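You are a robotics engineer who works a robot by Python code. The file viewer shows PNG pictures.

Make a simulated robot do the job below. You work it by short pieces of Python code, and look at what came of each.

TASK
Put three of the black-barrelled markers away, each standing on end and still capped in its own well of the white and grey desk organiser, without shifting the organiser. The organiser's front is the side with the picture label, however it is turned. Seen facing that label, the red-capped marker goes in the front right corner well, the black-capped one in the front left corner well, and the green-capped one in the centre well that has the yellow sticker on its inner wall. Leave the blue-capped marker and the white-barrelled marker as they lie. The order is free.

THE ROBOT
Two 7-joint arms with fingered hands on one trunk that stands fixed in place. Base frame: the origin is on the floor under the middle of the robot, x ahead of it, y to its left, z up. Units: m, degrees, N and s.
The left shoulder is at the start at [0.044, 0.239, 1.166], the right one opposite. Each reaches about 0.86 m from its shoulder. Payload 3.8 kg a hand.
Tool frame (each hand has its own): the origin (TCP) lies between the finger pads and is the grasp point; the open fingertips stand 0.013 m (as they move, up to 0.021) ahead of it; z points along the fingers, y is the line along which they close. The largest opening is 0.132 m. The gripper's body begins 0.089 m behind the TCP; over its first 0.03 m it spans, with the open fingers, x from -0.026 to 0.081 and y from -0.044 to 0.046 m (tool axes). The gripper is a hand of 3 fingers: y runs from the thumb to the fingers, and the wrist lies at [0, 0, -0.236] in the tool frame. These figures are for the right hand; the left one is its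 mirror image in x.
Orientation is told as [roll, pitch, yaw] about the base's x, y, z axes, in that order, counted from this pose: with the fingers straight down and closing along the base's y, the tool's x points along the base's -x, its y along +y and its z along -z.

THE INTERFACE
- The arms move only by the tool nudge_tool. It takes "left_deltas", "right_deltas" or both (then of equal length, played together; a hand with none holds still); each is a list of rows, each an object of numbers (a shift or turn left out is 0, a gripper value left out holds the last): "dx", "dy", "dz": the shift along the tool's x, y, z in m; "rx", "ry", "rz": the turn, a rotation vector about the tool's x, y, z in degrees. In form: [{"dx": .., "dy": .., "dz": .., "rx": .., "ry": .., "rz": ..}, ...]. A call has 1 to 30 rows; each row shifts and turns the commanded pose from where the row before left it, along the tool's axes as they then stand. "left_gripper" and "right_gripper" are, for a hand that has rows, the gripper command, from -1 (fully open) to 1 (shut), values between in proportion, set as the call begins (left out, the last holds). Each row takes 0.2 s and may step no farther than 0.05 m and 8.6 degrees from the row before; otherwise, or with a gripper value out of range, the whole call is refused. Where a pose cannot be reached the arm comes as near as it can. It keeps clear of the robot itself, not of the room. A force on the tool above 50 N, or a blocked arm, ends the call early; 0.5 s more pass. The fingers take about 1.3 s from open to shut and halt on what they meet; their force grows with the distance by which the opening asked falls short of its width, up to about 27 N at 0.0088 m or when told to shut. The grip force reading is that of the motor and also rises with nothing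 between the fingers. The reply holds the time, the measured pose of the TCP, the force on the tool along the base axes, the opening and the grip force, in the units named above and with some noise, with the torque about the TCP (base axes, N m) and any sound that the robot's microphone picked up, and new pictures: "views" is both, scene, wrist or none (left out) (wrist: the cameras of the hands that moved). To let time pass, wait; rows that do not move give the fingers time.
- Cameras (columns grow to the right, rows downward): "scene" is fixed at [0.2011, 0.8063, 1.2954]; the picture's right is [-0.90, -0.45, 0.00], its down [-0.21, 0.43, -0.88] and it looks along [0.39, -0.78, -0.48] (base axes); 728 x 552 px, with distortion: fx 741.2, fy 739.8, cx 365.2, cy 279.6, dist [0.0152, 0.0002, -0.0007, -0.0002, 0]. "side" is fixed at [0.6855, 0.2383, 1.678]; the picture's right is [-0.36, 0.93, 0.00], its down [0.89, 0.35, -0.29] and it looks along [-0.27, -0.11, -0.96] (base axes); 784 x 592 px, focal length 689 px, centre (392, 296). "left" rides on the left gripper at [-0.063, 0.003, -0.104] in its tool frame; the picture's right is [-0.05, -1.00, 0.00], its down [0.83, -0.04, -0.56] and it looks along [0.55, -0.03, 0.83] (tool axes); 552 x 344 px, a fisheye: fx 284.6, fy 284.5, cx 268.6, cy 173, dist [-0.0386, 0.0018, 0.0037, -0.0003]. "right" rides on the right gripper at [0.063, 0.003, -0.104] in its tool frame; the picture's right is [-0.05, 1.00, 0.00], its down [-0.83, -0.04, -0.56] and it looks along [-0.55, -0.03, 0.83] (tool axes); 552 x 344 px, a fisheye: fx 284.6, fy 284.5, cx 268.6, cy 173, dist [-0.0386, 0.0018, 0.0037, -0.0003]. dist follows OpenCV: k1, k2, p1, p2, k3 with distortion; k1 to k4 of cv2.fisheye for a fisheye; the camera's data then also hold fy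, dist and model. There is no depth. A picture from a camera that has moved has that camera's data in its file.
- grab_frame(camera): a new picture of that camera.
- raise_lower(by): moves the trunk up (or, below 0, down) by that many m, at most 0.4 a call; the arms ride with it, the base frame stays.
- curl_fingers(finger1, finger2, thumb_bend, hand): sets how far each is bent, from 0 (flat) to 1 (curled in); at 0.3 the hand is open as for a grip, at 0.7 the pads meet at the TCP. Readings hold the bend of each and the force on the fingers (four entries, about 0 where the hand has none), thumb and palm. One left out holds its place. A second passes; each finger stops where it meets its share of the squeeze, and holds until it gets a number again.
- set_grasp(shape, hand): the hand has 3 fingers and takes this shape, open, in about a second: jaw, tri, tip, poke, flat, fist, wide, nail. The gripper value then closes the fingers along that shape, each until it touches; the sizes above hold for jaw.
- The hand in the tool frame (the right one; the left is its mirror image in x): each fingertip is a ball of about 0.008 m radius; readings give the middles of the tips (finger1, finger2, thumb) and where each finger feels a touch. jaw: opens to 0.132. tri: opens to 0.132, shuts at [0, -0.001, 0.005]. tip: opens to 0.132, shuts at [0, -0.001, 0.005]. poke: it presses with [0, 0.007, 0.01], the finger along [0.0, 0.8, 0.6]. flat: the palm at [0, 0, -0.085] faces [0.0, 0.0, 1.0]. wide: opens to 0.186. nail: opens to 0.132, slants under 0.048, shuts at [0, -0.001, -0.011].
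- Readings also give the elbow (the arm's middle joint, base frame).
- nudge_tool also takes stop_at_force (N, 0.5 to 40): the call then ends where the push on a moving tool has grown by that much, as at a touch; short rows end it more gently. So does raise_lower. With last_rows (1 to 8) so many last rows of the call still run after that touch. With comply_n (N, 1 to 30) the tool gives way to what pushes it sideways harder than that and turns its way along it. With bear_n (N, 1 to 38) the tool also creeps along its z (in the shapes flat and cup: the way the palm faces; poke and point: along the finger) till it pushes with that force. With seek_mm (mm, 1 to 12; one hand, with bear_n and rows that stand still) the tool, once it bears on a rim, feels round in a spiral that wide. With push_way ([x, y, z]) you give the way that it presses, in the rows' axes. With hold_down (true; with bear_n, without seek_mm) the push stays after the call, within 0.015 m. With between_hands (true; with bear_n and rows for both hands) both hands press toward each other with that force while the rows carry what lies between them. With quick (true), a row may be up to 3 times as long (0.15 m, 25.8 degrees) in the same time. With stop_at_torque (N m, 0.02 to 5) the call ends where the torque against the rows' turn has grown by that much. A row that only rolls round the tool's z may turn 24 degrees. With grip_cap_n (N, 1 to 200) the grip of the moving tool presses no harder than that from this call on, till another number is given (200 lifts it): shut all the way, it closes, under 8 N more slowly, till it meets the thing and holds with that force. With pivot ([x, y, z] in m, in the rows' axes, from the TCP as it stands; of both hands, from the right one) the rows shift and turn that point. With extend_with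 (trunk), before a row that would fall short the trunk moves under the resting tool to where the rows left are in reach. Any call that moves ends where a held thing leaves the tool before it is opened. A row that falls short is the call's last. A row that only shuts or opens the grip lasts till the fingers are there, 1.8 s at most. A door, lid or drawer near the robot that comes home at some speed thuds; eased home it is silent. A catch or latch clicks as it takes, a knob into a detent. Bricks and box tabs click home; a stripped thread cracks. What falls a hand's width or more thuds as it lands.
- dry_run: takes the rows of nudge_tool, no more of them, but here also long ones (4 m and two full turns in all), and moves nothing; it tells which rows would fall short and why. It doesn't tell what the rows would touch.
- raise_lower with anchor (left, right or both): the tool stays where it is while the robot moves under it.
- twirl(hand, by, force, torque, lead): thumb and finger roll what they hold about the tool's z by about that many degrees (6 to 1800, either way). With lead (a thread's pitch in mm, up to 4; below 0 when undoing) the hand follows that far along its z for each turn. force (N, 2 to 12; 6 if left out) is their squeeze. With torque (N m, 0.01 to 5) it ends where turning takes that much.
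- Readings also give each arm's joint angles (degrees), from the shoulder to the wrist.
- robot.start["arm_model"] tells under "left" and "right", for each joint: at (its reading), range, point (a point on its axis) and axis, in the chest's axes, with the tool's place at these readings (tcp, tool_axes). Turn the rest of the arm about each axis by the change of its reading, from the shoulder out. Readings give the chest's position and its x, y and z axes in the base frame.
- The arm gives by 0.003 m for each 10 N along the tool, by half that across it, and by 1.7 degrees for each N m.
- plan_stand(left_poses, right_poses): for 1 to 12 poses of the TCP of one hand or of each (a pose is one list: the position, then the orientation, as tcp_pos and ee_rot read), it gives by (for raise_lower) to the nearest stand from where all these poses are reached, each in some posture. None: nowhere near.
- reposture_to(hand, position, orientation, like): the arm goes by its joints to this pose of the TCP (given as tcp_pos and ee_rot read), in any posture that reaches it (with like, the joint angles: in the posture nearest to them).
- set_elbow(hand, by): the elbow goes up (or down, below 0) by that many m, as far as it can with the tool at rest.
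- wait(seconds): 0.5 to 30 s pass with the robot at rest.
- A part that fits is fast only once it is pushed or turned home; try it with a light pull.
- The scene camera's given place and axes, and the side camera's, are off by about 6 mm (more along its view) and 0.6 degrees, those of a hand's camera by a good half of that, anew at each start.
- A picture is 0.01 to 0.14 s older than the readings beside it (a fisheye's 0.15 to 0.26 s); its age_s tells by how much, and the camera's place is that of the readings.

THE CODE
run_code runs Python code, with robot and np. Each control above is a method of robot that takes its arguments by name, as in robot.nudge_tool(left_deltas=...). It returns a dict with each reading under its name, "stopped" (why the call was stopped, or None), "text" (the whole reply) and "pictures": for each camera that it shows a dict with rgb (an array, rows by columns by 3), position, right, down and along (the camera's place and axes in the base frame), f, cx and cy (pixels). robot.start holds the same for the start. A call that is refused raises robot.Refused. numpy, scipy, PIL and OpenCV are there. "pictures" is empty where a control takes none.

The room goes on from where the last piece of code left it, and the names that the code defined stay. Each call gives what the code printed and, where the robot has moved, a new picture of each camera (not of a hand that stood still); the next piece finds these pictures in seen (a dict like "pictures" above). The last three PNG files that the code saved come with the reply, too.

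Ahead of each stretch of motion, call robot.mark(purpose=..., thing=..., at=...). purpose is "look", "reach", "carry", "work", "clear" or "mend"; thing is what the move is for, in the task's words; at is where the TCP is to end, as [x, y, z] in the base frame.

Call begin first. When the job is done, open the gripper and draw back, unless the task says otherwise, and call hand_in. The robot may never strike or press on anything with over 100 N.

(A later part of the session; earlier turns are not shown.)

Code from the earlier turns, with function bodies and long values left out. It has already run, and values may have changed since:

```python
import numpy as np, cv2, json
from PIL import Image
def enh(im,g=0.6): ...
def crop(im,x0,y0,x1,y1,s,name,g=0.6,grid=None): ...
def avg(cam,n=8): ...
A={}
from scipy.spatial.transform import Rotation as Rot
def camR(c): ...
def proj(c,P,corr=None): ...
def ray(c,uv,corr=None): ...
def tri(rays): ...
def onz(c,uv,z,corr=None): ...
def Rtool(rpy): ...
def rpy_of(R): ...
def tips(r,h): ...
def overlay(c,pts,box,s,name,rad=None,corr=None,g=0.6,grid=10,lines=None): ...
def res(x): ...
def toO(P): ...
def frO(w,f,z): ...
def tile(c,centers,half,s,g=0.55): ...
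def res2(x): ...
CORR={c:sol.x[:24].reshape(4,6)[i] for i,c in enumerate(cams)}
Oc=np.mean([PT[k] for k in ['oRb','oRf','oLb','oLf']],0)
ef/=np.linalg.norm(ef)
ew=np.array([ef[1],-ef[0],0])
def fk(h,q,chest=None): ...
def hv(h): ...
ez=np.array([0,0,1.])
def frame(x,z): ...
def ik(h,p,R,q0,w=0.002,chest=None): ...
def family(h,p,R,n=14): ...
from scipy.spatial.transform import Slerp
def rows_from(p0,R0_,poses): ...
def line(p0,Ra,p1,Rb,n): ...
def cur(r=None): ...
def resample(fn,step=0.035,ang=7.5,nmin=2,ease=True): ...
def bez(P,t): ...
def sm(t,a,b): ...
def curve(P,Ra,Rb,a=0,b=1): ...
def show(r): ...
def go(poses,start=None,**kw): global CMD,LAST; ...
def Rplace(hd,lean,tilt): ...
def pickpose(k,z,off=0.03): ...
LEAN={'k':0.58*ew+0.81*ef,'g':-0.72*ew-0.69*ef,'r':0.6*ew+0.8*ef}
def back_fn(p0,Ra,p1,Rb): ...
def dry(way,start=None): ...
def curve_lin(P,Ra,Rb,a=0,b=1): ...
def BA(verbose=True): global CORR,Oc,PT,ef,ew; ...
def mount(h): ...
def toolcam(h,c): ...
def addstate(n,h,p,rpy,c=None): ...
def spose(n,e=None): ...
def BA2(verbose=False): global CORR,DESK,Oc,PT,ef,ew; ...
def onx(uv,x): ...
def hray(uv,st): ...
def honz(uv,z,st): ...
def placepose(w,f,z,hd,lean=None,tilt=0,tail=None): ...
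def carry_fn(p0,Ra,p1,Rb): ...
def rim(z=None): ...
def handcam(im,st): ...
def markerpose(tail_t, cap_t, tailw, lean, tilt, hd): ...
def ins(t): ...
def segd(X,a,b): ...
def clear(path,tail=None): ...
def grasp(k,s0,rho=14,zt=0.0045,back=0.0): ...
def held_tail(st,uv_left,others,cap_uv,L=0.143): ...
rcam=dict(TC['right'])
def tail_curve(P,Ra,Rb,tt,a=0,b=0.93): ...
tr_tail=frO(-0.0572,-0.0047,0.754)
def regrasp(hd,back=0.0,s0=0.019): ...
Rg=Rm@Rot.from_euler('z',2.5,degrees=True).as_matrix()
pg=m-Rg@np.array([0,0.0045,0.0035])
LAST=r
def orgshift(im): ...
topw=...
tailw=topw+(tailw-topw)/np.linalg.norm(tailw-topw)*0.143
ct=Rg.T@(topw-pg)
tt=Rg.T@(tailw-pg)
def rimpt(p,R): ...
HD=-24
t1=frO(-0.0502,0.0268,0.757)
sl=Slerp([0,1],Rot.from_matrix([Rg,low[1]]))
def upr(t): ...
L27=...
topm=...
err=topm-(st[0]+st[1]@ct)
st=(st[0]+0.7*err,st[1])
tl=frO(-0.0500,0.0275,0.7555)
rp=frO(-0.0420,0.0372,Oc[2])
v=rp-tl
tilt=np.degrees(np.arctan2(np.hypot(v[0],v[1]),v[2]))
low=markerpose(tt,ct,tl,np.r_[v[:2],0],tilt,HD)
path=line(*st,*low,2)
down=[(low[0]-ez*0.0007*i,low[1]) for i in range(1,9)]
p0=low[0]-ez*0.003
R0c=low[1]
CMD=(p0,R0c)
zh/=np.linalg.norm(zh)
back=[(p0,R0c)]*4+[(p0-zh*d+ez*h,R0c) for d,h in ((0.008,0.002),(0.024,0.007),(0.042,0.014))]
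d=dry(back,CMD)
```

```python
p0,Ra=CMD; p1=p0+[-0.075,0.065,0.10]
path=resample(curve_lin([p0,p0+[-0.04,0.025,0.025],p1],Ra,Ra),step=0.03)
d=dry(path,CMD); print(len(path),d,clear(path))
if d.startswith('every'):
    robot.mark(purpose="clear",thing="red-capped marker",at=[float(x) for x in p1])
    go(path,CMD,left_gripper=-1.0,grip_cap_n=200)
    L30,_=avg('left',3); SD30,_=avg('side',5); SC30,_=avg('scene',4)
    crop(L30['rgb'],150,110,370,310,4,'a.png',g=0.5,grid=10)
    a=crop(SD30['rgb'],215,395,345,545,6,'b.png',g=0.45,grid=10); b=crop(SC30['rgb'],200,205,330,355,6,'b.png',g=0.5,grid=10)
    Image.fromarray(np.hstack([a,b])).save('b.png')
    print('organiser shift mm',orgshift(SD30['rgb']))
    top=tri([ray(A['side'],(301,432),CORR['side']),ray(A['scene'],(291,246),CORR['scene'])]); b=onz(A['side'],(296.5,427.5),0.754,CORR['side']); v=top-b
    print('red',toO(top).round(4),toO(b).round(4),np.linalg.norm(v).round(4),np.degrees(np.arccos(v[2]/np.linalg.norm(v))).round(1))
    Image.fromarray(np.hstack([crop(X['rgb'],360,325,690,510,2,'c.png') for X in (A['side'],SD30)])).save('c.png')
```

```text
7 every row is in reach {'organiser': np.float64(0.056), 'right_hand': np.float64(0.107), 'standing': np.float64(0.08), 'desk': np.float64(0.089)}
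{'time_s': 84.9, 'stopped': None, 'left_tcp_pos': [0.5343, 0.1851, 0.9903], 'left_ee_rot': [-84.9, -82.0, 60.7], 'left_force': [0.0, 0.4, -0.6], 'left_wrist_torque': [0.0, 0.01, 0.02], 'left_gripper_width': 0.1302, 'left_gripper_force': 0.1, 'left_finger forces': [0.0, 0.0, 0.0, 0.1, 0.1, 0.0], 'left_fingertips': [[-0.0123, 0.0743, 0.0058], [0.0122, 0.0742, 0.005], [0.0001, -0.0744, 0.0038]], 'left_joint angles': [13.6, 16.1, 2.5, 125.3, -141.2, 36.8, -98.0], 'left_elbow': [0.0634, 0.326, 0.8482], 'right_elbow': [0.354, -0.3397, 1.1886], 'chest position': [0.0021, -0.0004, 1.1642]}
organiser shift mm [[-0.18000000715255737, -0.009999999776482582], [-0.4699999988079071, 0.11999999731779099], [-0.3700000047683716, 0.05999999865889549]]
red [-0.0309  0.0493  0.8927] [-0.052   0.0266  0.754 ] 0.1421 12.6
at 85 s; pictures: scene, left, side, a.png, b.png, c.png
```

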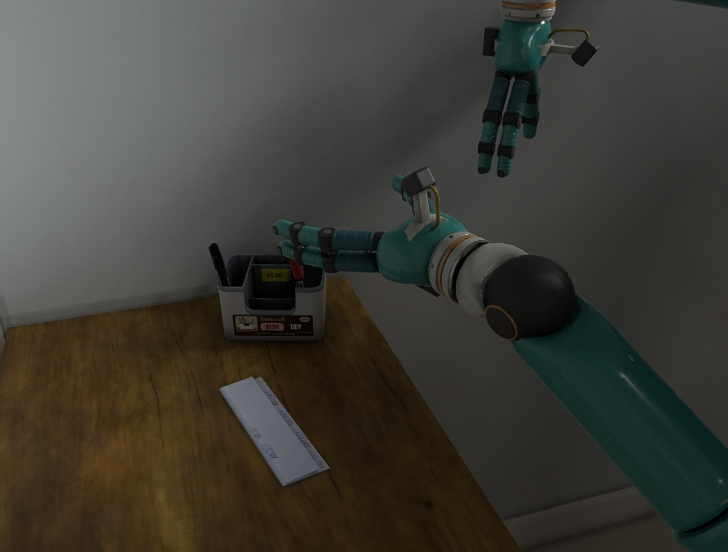

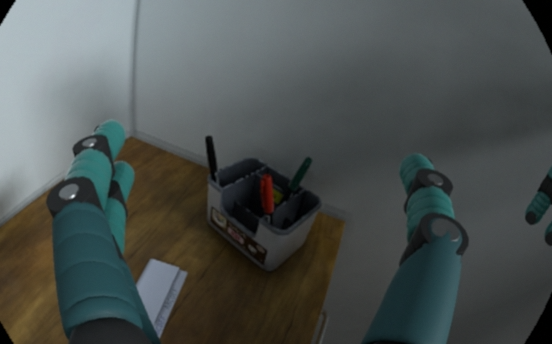

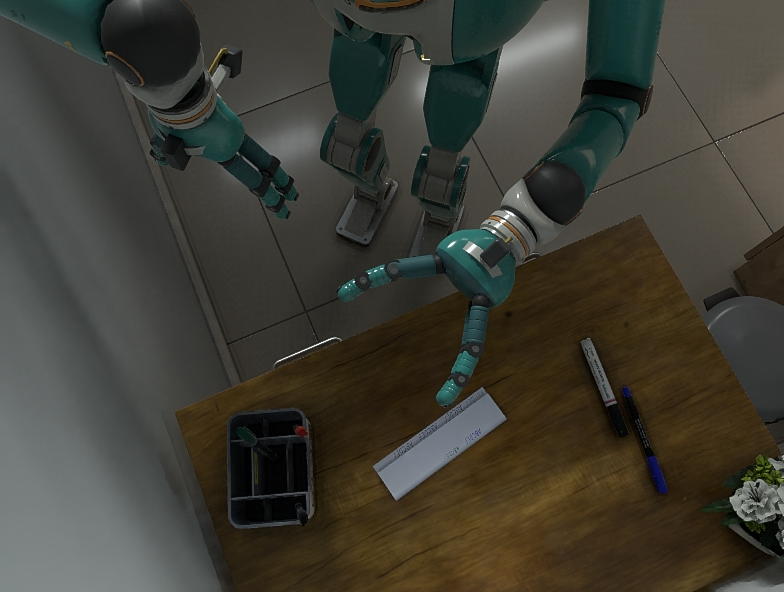

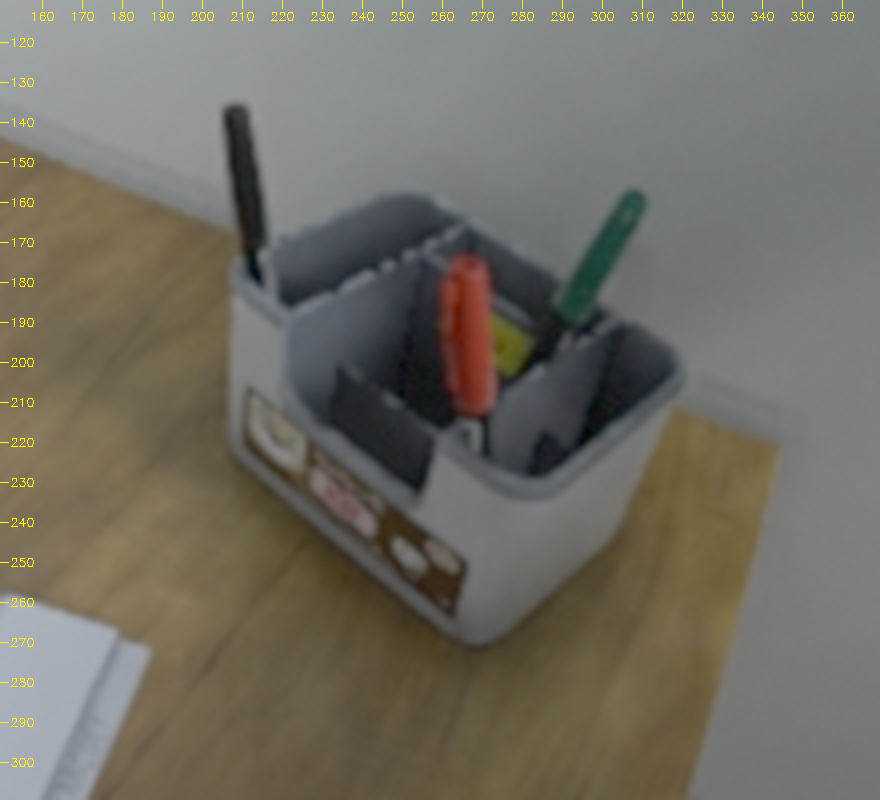

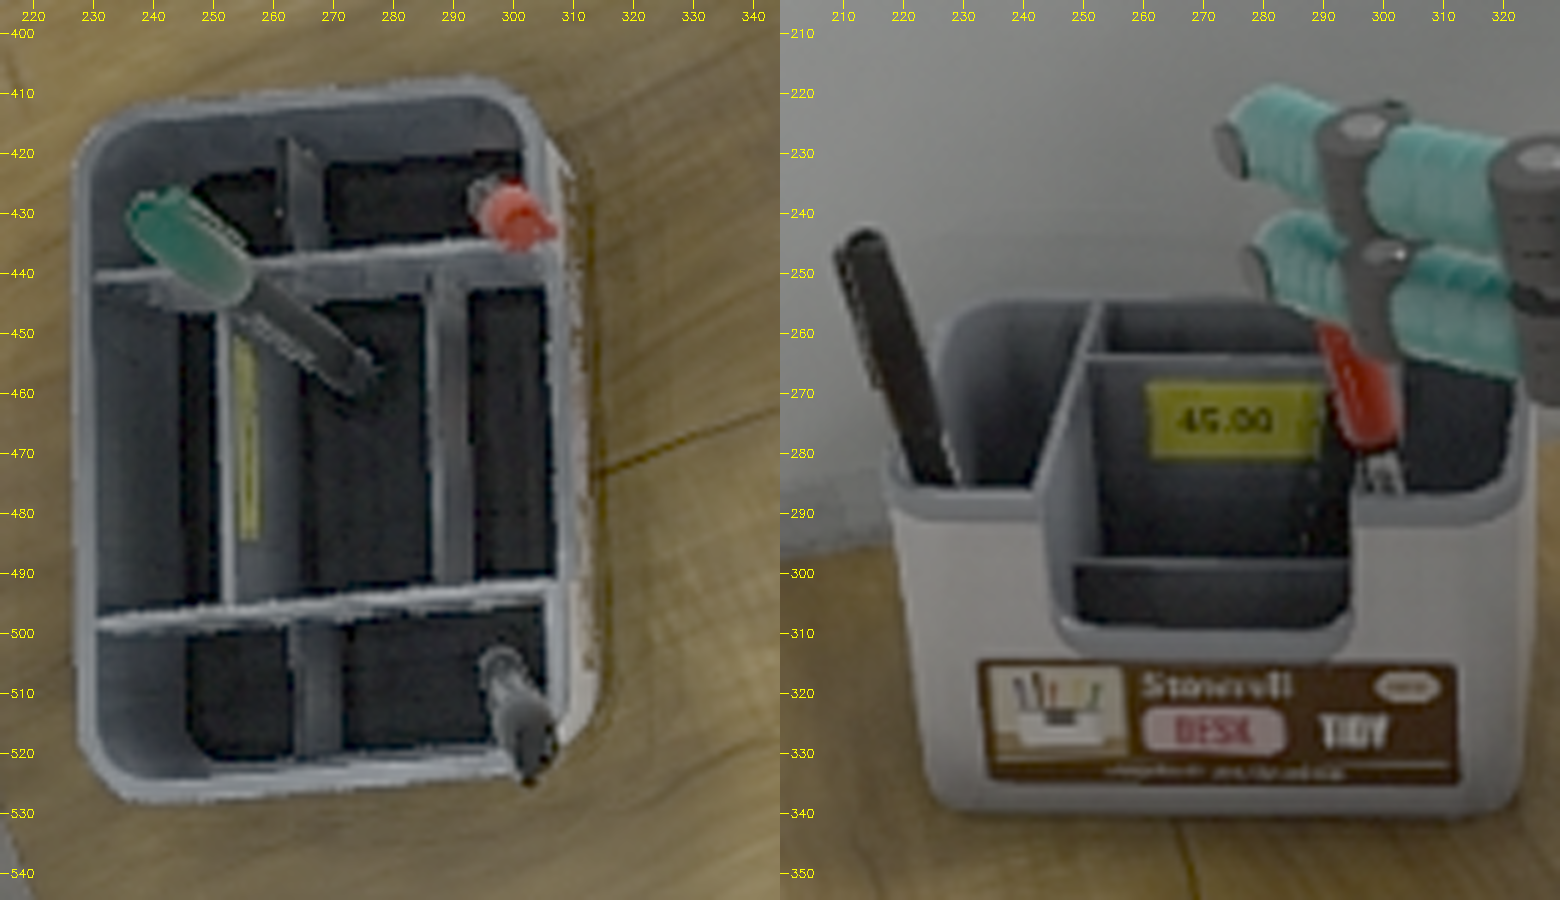

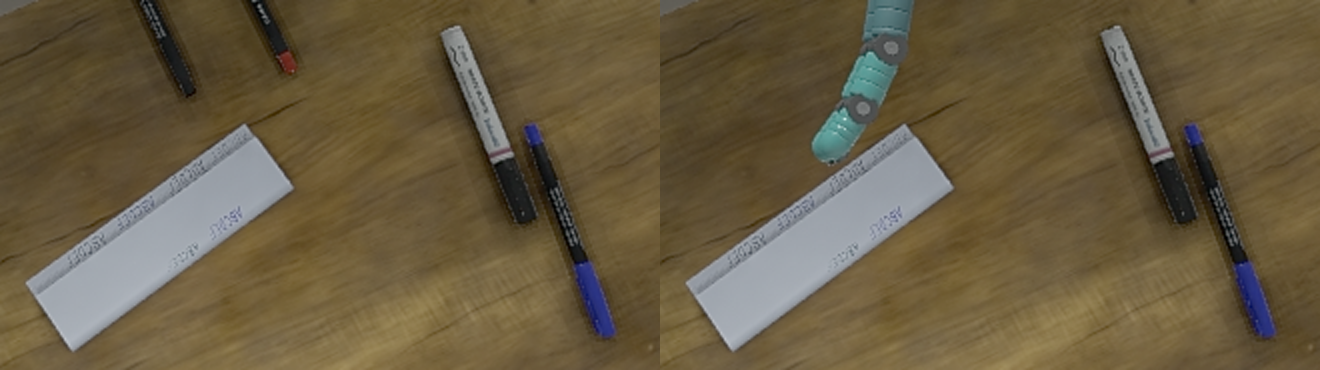

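Request:
hand_in()

```text
Handed in.
```

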